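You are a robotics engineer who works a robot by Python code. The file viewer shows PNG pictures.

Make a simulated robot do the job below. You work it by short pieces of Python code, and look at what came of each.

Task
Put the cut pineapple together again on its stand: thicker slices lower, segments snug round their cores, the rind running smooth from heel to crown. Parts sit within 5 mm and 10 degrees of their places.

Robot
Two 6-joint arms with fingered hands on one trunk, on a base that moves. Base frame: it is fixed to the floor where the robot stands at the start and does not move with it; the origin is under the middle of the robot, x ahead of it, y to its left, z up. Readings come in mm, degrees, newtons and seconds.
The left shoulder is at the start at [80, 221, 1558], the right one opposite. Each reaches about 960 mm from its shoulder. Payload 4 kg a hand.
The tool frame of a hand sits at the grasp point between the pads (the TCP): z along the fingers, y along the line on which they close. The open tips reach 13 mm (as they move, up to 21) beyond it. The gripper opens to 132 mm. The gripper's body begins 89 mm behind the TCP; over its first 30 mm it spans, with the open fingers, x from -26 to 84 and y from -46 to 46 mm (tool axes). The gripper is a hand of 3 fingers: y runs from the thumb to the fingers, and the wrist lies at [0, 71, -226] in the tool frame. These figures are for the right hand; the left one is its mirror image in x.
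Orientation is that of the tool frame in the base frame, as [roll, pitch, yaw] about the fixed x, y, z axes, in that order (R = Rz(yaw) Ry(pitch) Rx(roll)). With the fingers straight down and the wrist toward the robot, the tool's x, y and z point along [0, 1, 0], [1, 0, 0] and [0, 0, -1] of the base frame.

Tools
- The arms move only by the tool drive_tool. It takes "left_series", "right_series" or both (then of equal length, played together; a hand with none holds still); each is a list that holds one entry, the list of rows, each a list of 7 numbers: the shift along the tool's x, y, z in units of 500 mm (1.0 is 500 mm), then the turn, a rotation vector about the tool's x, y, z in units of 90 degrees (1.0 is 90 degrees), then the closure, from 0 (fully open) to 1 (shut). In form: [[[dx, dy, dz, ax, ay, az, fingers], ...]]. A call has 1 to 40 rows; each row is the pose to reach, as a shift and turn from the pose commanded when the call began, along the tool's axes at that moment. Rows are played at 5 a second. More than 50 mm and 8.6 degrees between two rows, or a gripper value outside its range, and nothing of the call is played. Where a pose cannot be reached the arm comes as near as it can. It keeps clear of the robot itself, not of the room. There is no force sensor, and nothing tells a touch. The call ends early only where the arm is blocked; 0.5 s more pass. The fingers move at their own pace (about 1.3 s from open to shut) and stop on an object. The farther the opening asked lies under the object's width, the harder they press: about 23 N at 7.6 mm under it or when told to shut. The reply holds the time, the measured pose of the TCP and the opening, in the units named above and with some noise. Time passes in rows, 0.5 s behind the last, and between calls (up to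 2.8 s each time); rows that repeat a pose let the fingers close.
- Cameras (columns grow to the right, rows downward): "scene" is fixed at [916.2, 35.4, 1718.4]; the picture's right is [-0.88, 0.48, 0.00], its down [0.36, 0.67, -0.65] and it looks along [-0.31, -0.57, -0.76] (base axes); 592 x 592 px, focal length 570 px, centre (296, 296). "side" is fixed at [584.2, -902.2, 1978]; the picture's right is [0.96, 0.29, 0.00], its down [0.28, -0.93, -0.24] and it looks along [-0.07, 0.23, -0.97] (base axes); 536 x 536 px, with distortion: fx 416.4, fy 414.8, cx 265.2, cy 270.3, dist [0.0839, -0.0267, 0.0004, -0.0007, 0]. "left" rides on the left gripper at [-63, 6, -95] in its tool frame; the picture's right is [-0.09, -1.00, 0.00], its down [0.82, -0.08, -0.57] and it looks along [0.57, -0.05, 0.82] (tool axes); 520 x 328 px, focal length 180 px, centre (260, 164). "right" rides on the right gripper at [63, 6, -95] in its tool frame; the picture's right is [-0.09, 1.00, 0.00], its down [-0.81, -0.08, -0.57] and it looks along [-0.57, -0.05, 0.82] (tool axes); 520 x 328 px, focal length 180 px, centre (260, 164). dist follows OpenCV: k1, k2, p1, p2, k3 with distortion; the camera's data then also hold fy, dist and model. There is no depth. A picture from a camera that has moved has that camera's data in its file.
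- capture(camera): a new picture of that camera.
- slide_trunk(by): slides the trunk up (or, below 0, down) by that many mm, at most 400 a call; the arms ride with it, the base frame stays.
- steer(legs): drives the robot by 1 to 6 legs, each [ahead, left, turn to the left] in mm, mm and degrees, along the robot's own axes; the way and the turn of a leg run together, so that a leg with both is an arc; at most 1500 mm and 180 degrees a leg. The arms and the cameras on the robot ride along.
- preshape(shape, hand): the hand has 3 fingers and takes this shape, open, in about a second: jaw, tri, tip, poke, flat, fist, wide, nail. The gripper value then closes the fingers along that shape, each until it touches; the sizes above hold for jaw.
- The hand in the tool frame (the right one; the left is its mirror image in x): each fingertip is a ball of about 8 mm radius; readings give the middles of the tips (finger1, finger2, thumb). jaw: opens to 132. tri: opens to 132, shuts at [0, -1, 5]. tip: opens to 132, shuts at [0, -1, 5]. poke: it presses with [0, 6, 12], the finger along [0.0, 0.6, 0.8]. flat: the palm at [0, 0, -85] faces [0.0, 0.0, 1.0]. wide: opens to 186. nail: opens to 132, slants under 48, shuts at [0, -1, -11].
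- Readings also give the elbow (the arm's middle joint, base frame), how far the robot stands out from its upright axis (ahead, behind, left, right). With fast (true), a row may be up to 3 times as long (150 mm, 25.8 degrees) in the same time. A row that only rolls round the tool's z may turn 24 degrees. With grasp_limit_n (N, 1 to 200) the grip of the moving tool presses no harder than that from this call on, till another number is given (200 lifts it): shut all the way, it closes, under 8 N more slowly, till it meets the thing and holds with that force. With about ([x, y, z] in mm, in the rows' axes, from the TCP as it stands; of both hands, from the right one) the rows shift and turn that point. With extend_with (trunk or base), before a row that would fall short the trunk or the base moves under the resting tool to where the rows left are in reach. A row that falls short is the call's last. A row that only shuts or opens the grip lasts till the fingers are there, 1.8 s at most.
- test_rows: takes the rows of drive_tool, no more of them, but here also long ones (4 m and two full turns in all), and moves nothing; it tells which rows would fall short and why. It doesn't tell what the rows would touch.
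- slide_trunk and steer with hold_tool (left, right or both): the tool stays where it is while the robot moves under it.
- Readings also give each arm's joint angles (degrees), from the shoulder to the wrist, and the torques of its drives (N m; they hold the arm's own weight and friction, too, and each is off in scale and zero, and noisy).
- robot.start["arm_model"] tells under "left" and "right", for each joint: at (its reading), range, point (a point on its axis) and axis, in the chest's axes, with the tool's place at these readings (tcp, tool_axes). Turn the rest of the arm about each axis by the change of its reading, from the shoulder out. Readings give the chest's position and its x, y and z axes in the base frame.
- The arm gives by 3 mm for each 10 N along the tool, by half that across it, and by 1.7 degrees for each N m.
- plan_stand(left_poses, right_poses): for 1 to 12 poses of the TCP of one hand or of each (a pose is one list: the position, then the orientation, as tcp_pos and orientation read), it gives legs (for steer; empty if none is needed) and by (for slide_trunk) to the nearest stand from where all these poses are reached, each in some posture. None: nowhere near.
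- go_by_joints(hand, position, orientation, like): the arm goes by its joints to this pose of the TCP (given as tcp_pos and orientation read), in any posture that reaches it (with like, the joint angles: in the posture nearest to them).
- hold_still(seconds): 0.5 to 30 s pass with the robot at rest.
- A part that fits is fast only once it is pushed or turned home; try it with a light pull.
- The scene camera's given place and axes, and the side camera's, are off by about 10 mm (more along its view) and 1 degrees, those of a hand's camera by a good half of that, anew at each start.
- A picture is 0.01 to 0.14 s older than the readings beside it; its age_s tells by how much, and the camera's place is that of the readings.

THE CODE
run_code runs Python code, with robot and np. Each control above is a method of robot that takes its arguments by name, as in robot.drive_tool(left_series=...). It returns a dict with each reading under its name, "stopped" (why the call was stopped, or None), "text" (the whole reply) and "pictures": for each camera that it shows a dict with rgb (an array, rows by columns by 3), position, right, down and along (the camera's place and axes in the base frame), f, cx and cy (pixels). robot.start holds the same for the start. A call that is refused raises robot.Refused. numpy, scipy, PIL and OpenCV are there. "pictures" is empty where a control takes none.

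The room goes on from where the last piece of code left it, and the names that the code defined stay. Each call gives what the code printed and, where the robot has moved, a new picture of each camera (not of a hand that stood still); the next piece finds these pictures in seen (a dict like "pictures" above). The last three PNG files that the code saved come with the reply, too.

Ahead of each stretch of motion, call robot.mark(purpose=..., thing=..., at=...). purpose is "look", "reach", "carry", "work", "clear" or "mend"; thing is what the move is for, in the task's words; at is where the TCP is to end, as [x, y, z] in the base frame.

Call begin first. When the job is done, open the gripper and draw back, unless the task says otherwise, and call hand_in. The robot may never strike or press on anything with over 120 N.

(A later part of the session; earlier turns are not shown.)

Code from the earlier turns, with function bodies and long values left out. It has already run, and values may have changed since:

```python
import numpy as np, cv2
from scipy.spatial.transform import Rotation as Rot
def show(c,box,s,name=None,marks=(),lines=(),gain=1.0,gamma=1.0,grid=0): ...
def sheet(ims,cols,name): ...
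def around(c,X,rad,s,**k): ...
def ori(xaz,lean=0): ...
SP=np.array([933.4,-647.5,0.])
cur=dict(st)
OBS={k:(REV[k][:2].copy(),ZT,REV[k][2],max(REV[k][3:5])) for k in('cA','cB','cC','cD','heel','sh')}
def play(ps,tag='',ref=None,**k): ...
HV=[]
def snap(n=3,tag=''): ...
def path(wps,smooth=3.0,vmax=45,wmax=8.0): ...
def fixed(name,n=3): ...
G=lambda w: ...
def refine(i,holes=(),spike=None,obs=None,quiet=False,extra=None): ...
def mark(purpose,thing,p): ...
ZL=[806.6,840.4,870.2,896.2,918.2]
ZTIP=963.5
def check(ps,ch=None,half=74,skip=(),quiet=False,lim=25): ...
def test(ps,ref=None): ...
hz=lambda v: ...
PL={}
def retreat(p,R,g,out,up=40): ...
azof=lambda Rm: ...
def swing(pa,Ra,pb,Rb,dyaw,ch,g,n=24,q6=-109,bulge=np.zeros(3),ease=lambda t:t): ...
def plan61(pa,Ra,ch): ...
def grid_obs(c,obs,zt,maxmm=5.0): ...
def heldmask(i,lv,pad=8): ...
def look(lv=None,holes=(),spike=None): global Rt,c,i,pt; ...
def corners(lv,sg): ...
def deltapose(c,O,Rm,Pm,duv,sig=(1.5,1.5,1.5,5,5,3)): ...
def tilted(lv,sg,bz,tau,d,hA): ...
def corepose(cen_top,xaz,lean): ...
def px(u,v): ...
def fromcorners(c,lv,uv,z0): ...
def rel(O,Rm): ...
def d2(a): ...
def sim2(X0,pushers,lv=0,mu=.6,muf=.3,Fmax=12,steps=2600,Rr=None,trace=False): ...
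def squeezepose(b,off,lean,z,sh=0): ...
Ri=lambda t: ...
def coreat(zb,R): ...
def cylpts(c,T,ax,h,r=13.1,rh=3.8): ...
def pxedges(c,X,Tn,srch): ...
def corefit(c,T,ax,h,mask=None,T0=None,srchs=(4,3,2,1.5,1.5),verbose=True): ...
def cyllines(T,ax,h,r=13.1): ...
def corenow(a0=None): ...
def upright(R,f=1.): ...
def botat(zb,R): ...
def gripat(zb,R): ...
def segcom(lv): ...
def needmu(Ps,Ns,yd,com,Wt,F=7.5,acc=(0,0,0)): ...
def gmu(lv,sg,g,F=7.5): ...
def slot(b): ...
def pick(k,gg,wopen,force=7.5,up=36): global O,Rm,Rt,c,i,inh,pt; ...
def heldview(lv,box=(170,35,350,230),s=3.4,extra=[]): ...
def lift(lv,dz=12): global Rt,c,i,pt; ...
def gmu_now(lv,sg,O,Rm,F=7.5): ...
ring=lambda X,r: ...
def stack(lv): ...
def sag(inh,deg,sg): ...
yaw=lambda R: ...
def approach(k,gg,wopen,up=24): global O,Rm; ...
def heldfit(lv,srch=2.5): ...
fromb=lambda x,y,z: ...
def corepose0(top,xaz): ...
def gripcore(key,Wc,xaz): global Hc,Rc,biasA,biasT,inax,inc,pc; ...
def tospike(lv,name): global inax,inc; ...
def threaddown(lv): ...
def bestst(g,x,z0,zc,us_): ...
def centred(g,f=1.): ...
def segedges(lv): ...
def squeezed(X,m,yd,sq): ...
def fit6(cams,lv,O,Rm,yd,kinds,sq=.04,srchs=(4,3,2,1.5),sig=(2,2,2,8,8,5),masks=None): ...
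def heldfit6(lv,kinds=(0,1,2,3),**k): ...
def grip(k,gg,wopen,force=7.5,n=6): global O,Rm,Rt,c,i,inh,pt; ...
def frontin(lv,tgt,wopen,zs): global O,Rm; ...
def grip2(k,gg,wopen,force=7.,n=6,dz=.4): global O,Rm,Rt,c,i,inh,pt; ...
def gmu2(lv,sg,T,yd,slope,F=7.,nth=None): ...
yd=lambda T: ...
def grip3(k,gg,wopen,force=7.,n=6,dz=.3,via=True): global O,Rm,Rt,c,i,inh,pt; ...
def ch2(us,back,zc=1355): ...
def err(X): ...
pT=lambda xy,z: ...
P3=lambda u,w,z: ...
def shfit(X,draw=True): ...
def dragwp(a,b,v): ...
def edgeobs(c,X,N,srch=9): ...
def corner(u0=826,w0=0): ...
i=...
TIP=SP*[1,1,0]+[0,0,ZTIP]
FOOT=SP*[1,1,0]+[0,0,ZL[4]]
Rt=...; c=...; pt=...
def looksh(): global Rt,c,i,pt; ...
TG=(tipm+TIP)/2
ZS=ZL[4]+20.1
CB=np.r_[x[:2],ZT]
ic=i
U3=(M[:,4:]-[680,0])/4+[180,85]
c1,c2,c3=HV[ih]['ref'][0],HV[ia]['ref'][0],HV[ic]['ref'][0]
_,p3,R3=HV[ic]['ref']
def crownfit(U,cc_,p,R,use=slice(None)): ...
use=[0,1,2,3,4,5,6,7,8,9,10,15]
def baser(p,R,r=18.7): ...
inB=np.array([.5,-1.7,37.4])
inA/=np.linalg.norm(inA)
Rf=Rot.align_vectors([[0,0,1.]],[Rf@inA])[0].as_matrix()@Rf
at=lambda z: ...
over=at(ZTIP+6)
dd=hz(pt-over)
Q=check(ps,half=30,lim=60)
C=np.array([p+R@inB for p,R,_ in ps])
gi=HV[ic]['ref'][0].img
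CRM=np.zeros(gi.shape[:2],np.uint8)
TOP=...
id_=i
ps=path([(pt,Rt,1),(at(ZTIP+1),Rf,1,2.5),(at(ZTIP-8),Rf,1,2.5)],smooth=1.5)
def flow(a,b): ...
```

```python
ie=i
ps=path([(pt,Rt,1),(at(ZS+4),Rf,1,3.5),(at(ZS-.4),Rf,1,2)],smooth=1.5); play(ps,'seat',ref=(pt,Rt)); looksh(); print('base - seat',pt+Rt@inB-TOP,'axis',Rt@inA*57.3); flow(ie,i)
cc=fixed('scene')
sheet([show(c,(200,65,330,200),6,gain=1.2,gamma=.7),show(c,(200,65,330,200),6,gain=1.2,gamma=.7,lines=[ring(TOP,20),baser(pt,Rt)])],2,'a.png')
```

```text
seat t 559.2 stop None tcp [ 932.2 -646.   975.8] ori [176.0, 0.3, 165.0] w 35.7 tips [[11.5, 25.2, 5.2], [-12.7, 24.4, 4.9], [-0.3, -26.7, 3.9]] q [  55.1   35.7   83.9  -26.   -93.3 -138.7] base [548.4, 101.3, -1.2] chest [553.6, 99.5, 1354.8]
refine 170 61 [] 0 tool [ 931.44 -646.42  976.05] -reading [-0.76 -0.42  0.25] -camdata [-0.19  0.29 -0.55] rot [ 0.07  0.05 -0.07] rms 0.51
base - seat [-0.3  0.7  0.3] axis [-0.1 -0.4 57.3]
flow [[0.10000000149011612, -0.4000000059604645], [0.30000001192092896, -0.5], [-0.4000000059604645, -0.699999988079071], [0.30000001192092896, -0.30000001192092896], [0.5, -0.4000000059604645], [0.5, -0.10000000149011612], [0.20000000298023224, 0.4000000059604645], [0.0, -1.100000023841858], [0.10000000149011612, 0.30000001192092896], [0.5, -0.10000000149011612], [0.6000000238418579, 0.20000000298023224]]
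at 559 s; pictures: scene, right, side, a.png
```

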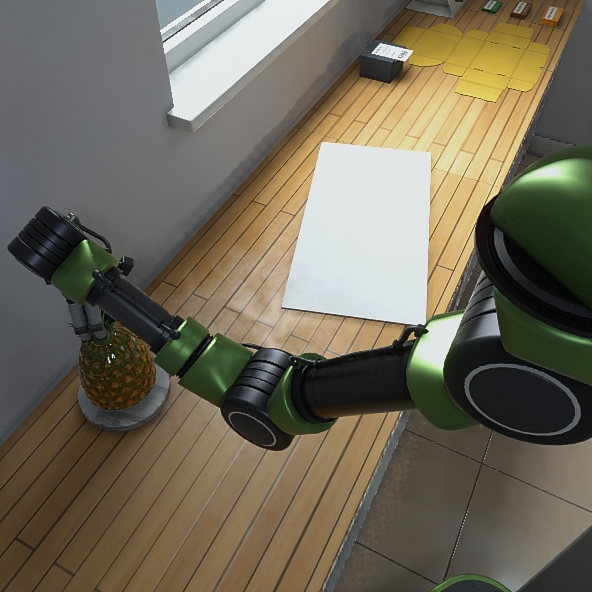

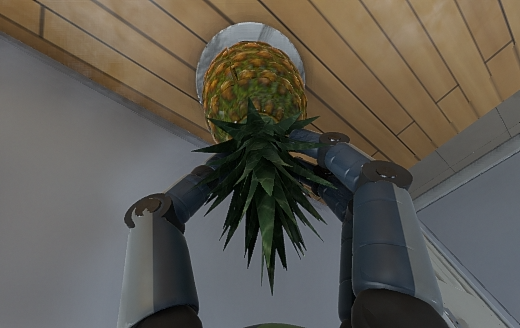

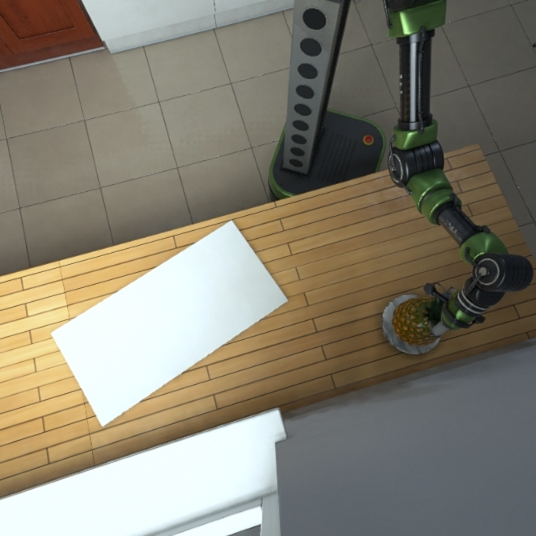

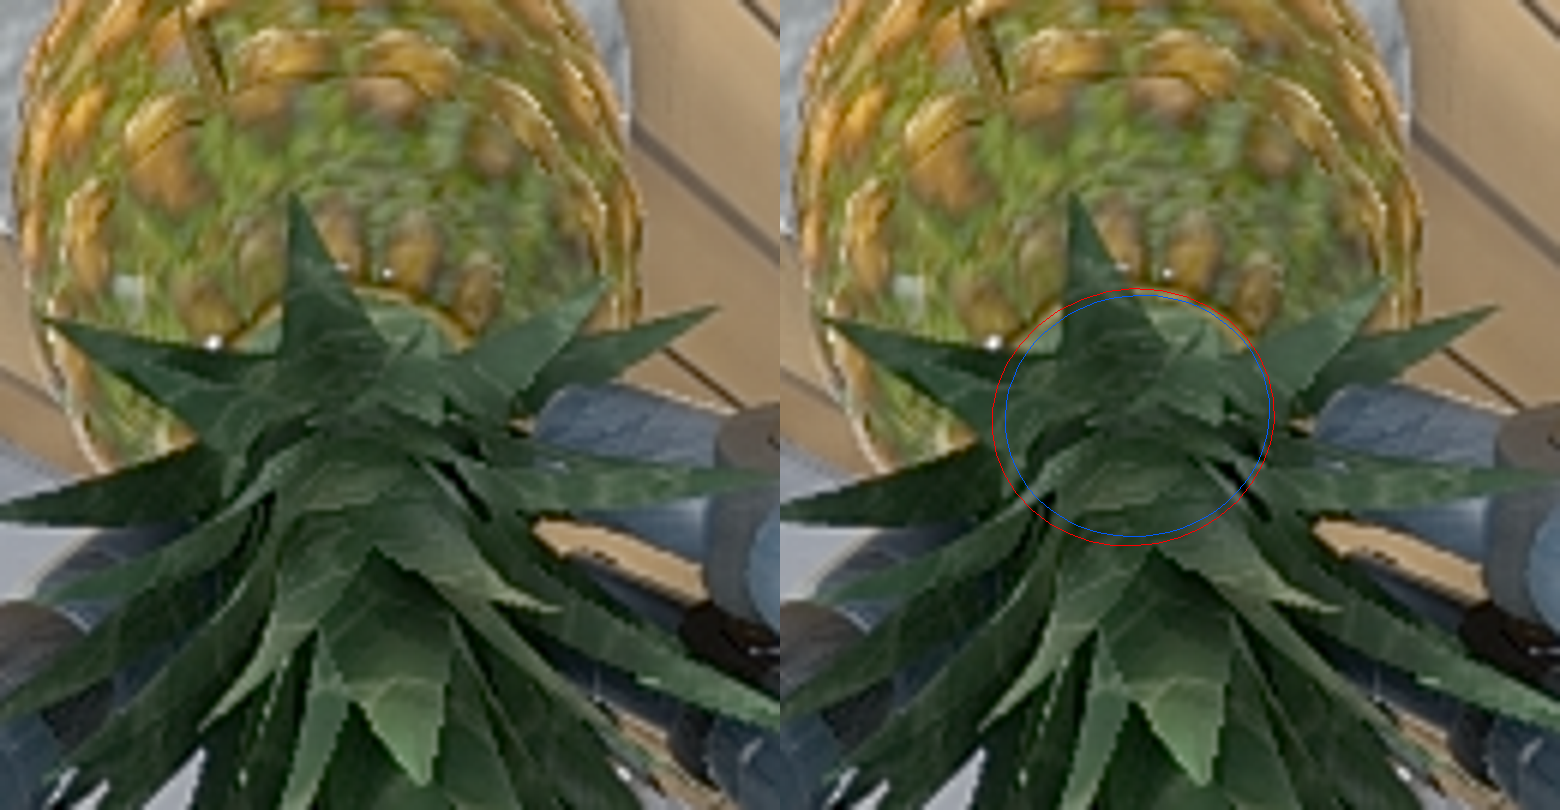

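```python
g=G(116); OBS.update({'crown.0':(SP[:2],ZS,ZS+70,46),'crown.1':(SP[:2],ZS,ZS+95,38),'crown.2':(SP[:2],ZS,ZS+115,25)})
Re=ori(165); end=pt+hz(Rt[:,0])*165+[0,0,50]
ps=path([(pt,Rt,g),(pt+[0,0,22]+hz(Rt[:,0])*8,Re,g,11),(pt+[0,0,45]+hz(Rt[:,0])*70,Re,g,22),(end,Re,g,28)],smooth=2.5); Q=check(ps,half=66,lim=60)
if Q is not None and test(ps,ref=(pt,Rt)):
    mark('clear','finished pineapple',end)
    play([(pt,Rt,g)],'open',ref=(pt,Rt))
    if cur['right_gripper_width']>108:
        play(ps,'back',ref=(pt,Rt)); look()
        cc=fixed('scene'); cs=fixed('side'); X=SP*[1,1,0]+[0,0,900]
        L=[ring(SP*[1,1,0]+[0,0,z],r) for z,r in((ZL[0],64.3),(ZL[1],63.2),(ZL[2],58),(ZL[3],51.2),(ZL[4],41.5),(ZS,20))]+[np.array([FOOT,TOP+[0,0,112]])]
        sheet([show(c,(190,120,330,310),5,gain=1.2,gamma=.8),show(c,(190,120,330,310),5,gain=1.2,gamma=.8,lines=L)],2,'a.png')
        sheet([around(cc,X,85,4.7,gain=1.5),around(cs,X,50,8,gain=1.7)],2,'b.png')
```

```text
n 12 margins [ 40.  88.  34. 135.  13.  17.] minJ4 83 step 4.0 qend [  67.   24.  113.  -23. -102. -155.] {'spike': '55 thumb r0', 'ring3': '46 thumb r0', 'sh': '42 thumb r0', 'crown': '5 thumb r0'}
 test: every row is in reach | max step 25.0 mm 1.4 deg
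open t 560.8 stop None tcp [ 932.4 -646.3  975.6] ori [176.0, 0.3, 165.0] w 117.7 tips [[12.0, 66.8, 5.1], [-11.3, 65.9, 6.2], [0.5, -67.9, 3.9]] q [  55.1   35.7   83.7  -26.1  -93.3 -138.7] base [548.4, 101.3, -1.2] chest [553.5, 99.5, 1354.8]
back t 563.8 stop None tcp [ 772.5 -604.  1025. ] ori [-179.6, -0.1, 165.2] w 117.7 tips [[12.0, 66.8, 5.1], [-11.9, 67.5, 5.7], [0.5, -67.9, 3.9]] q [  67.5   23.2  114.1  -23.  -101.8 -155.6] base [548.4, 101.3, -1.2] chest [553.0, 99.7, 1354.8]
refine 171 159 [] 0 tool [ 772.5  -604.86 1024.38] -reading [ 0.   -0.86 -0.62] -camdata [ 0.82  0.09 -0.52] rot [-0.05 -0.01  0.03] rms 0.43
at 564 s; pictures: scene, right, side, a.png, b.png
```

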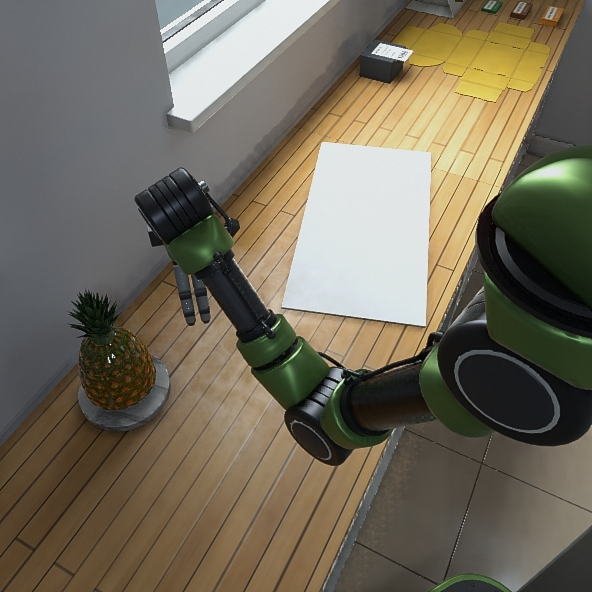

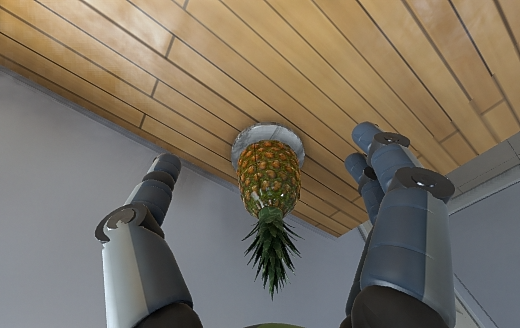

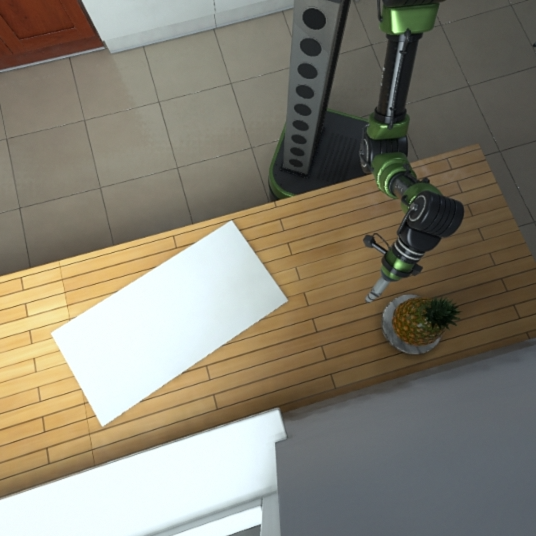

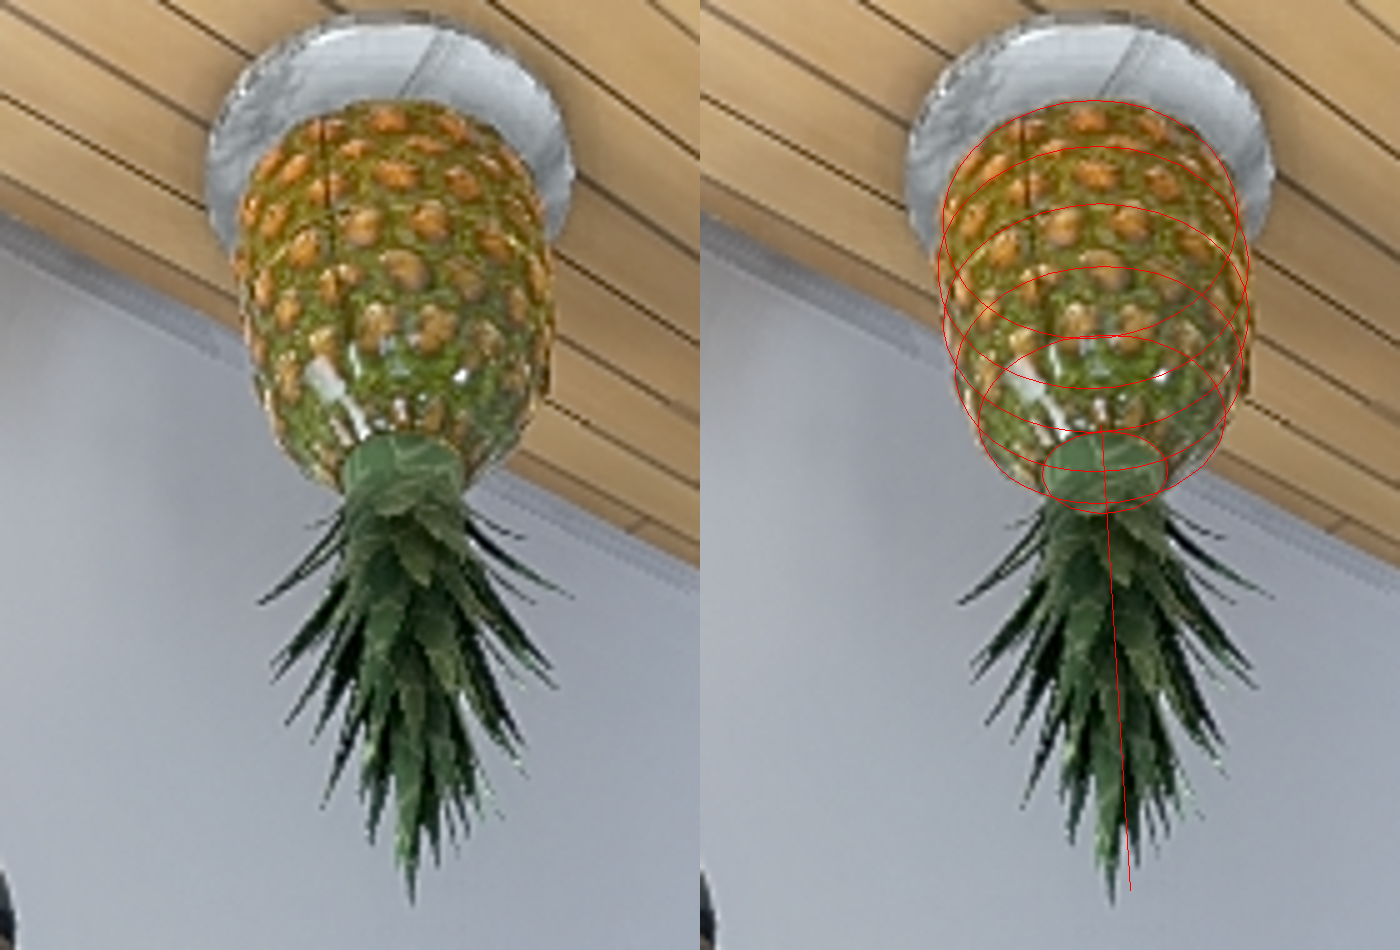

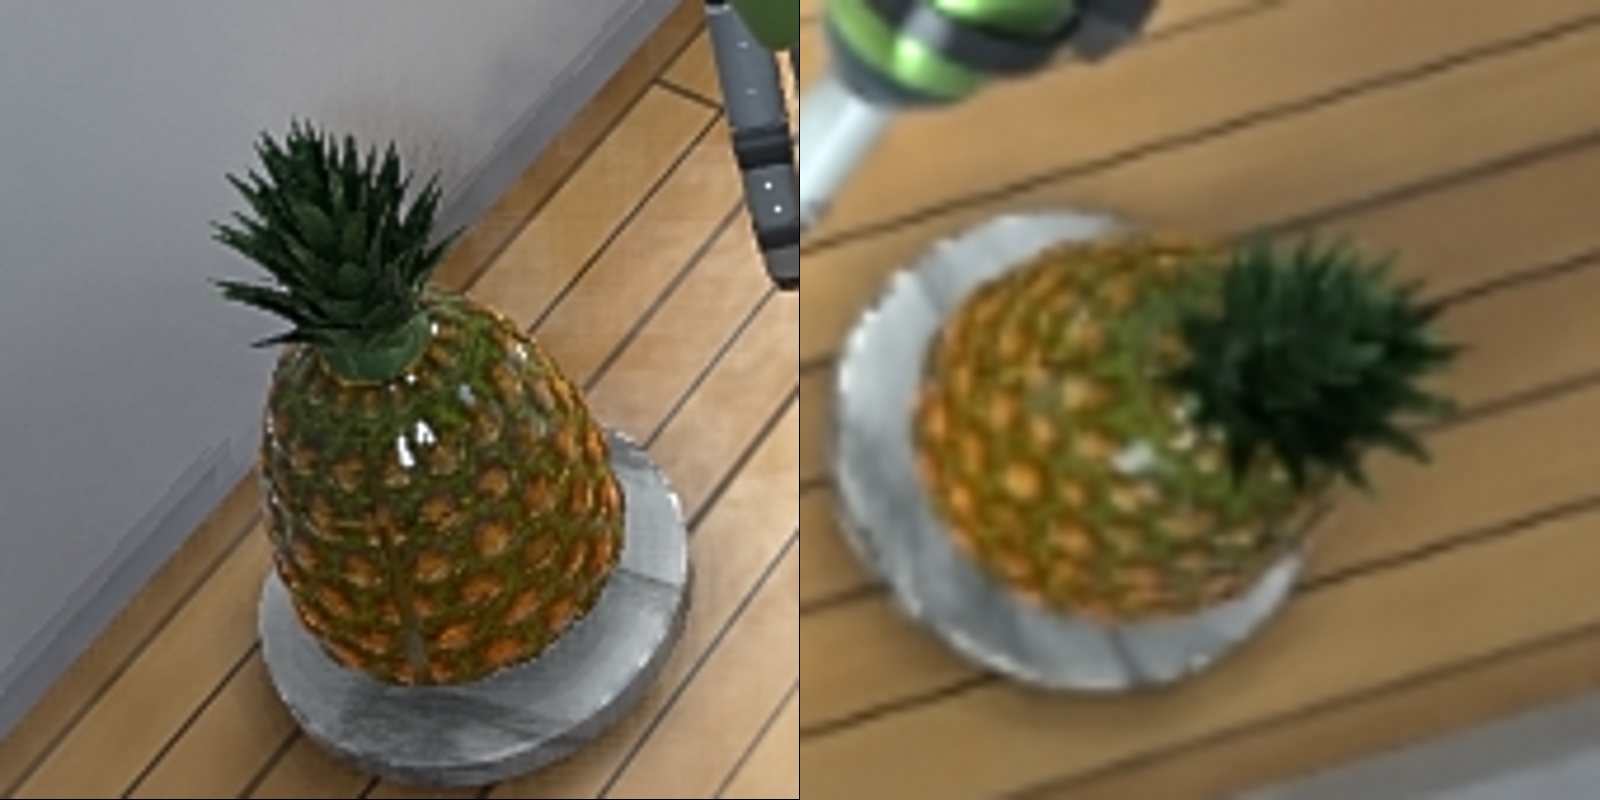

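```python
i=snap(8); c,pt,Rt=refine(i); cc=fixed('scene',8); cs=fixed('side',8)
prof=np.array([(ZL[0],64.3),(ZL[0]+17,64.6),(ZL[1],63.2),(ZL[2],58),(ZL[3],51.2),(ZL[4],41.5),(ZS,20)])
def hull(c_,d=0):
    P=np.concatenate([ring(SP*[1,1,0]+[0,0,z],r+d) for z,r in prof]); h=cv2.convexHull(c_.proj(P).astype(np.float32),returnPoints=False).ravel(); return P[np.r_[h,h[0]]]
X=SP*[1,1,0]+[0,0,865]
sheet([around(c,X,48,8,gain=1.2,gamma=.8,lines=[hull(c),hull(c,5)]),around(c,X,48,8,gain=1.2,gamma=.8),around(cc,X,55,7,gain=1.6,lines=[hull(cc),hull(cc,5)]),around(cs,X,35,11,gain=1.7,lines=[hull(cs),hull(cs,5)])],2,'a.png')
ims=[]
for k in(163,164,169,149):
    c_=HV[k]['ref'][0]; ims.append(around(c_,X,78,4.9,gain=1.2,gamma=.8,lines=[hull(c_),hull(c_,5)]))
sheet(ims,2,'b.png')
for k in sorted(PL): print(k,rel(*PL[k]))
```

```text
refine 172 169 [] 0 tool [ 772.49 -604.9  1024.35] -reading [-0.01 -0.9  -0.65] -camdata [ 0.8   0.04 -0.55] rot [-0.05 -0.    0.02] rms 0.43
(0, 0) [ -0.6  -0.2 301.2]
(0, 1) [ 0.  0. 59.]
(0, 2) [  0.    0.  181.4]
(1, 0) [ -2.3  -1.3 301.9]
(1, 1) [-1.4  0.4 60.3]
(1, 2) [ -0.9  -1.3 181.5]
(2, 0) [ -1.1   1.9 302.4]
(2, 1) [-1.5  0.5 60.9]
(2, 2) [  0.2   1.6 183.4]
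(3, 0) [  0.7   0.1 299.5]
(3, 1) [ 0.2 -1.6 59.5]
(3, 2) [ -0.5  -1.7 178.5]
at 564 s; pictures: a.png, b.png
```

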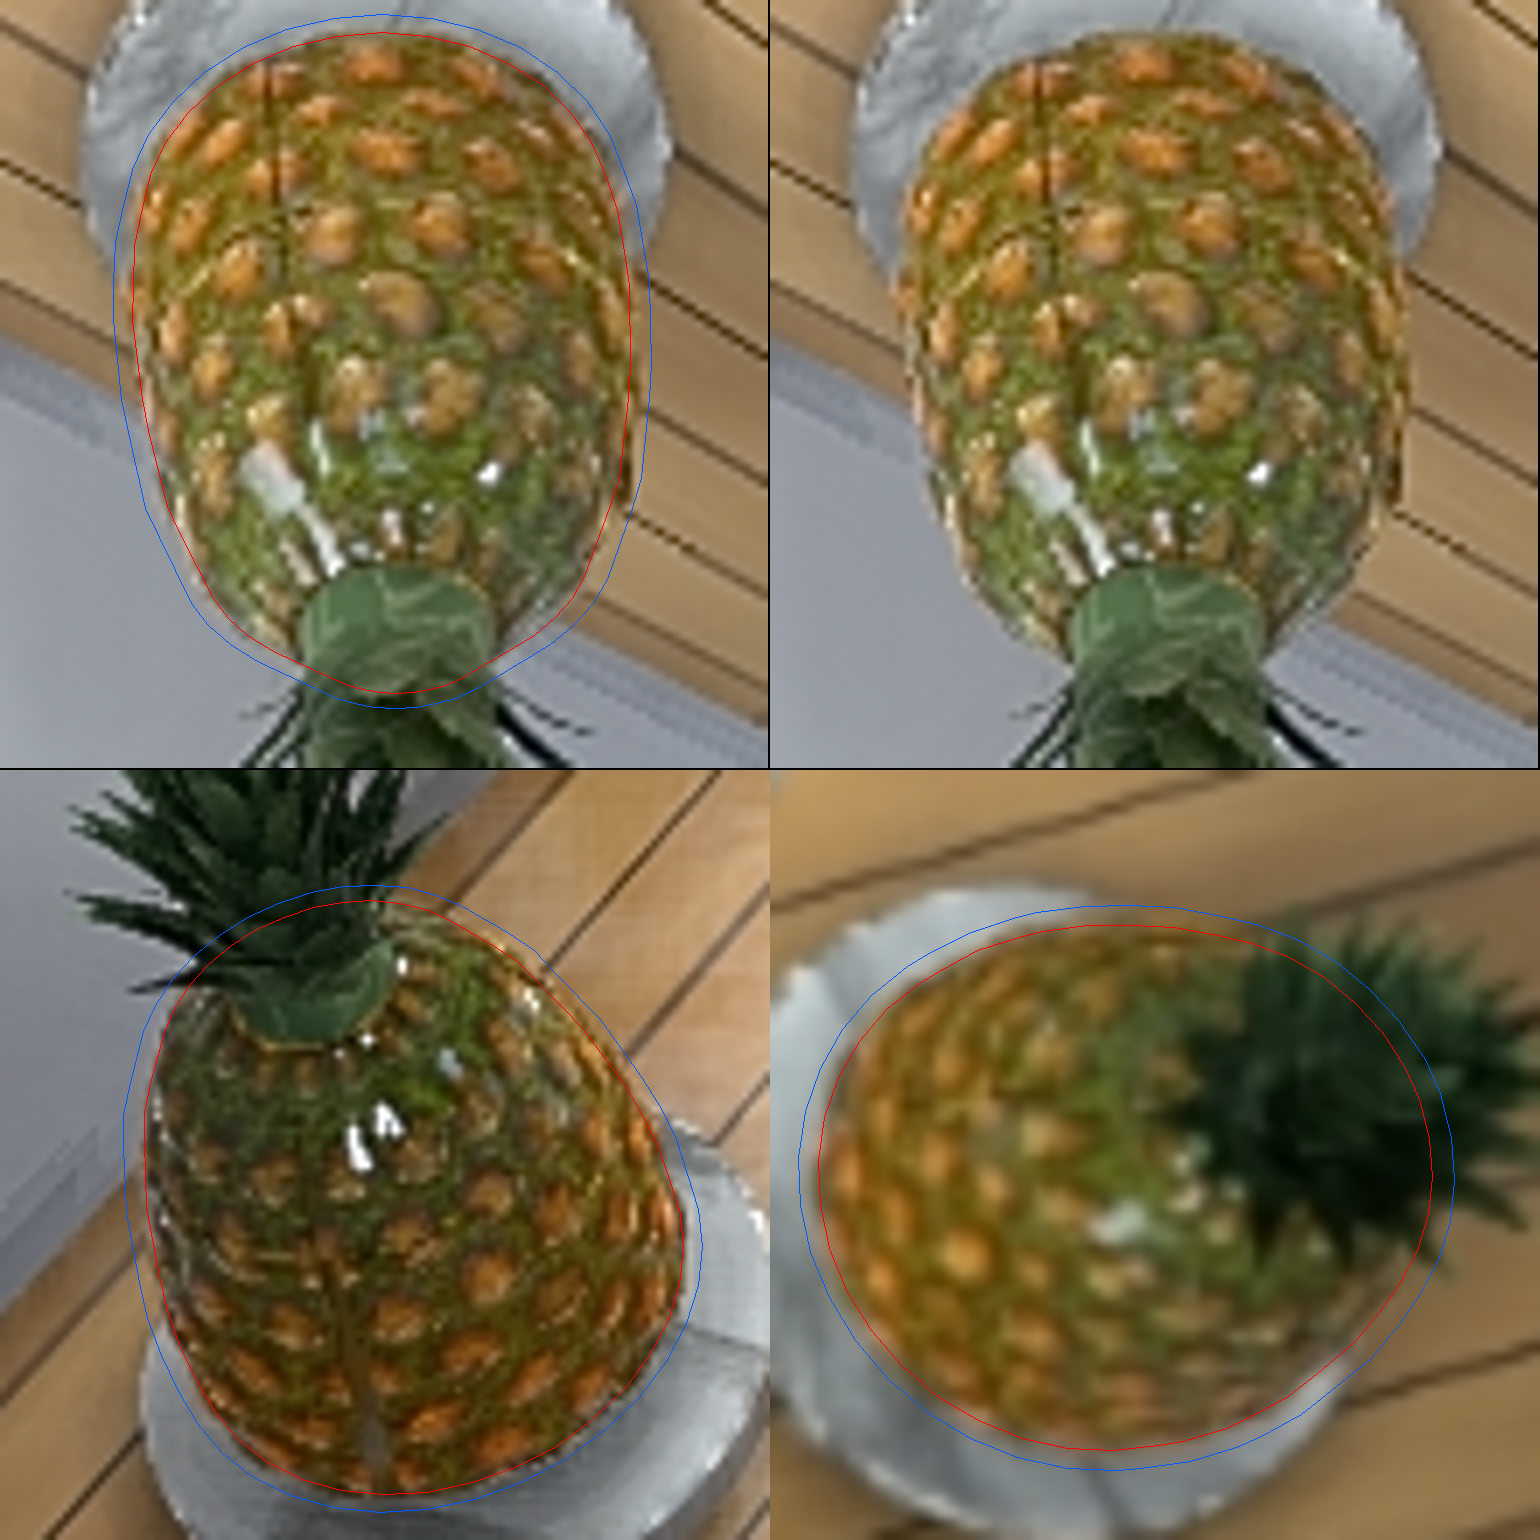

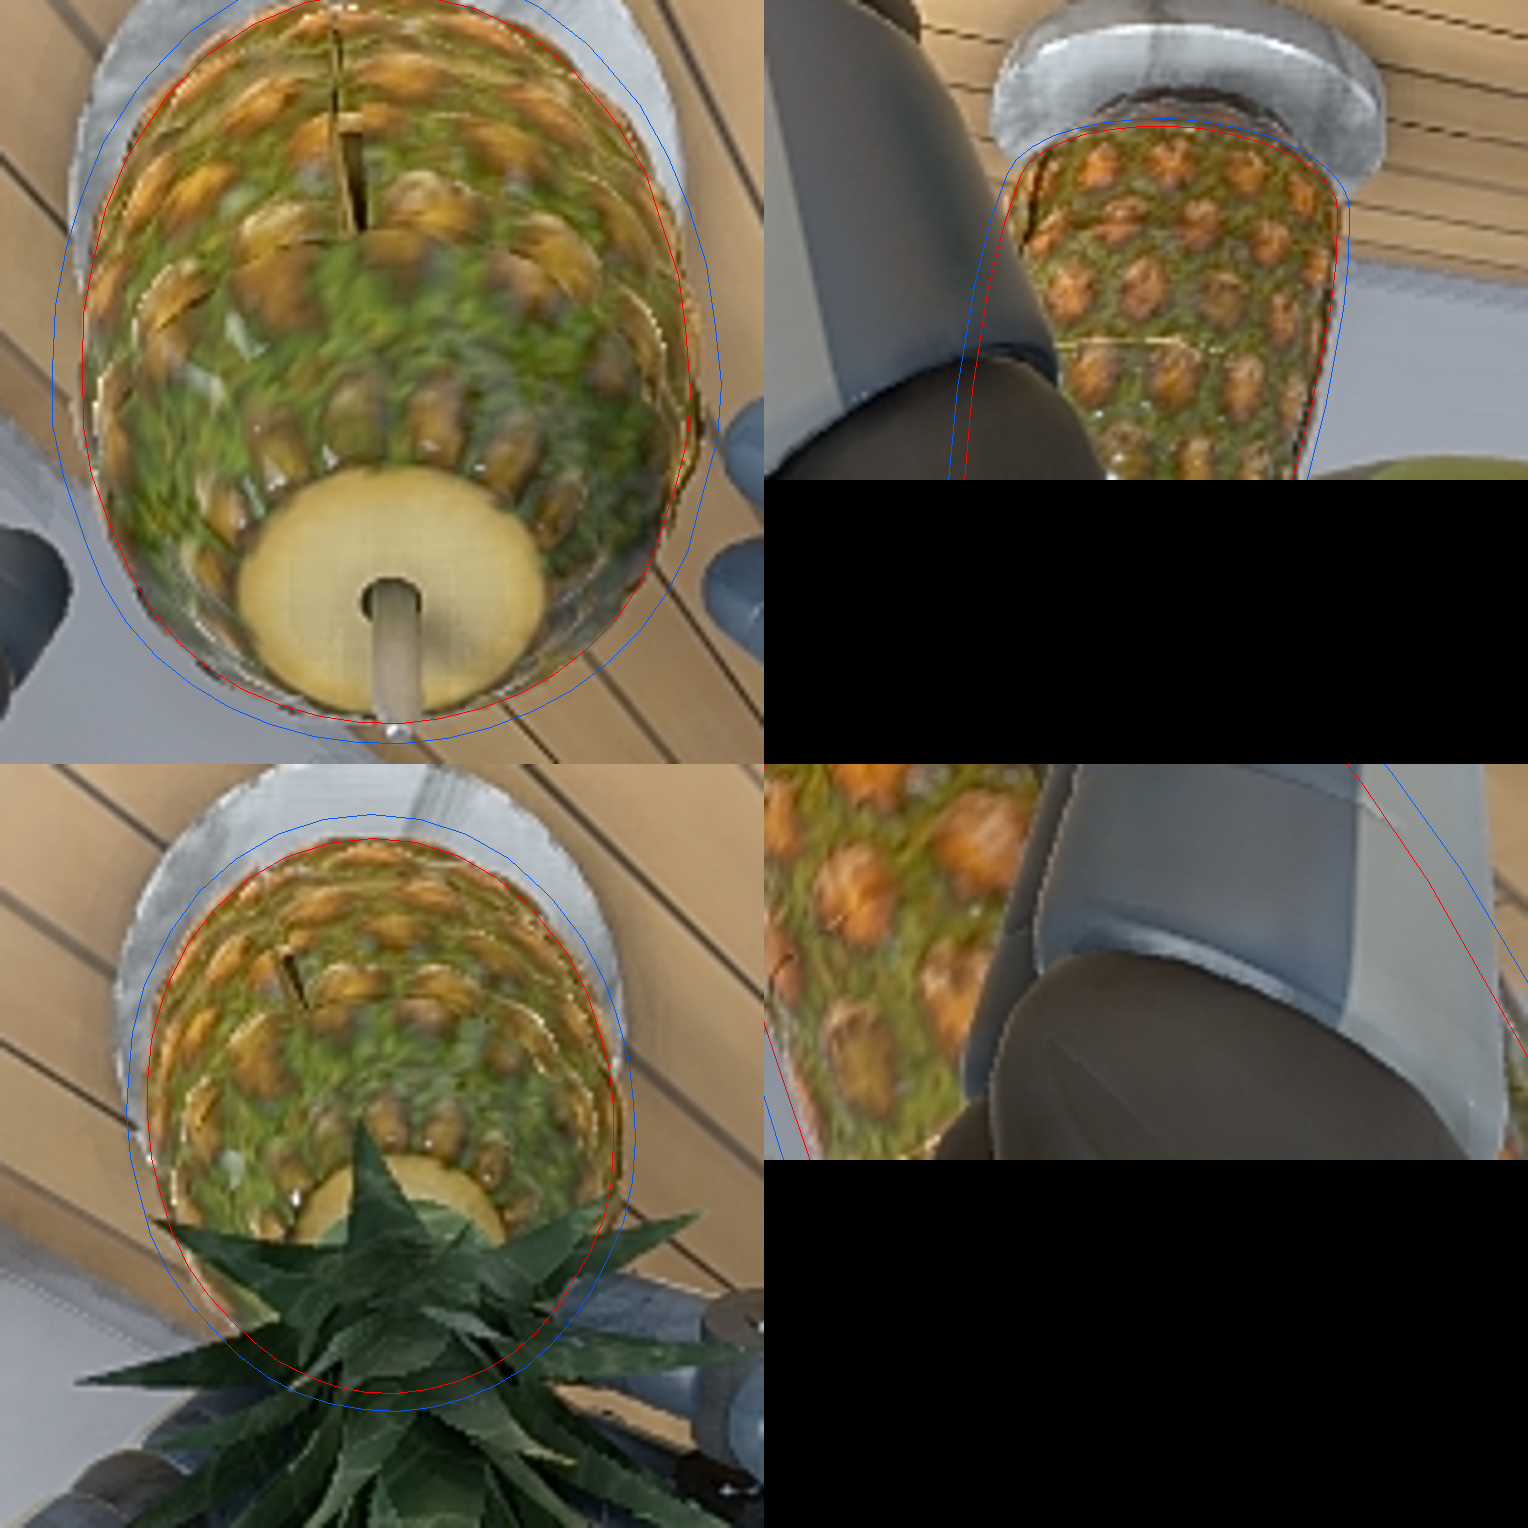

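Request:
hand_in()

```text
Handed in.
```

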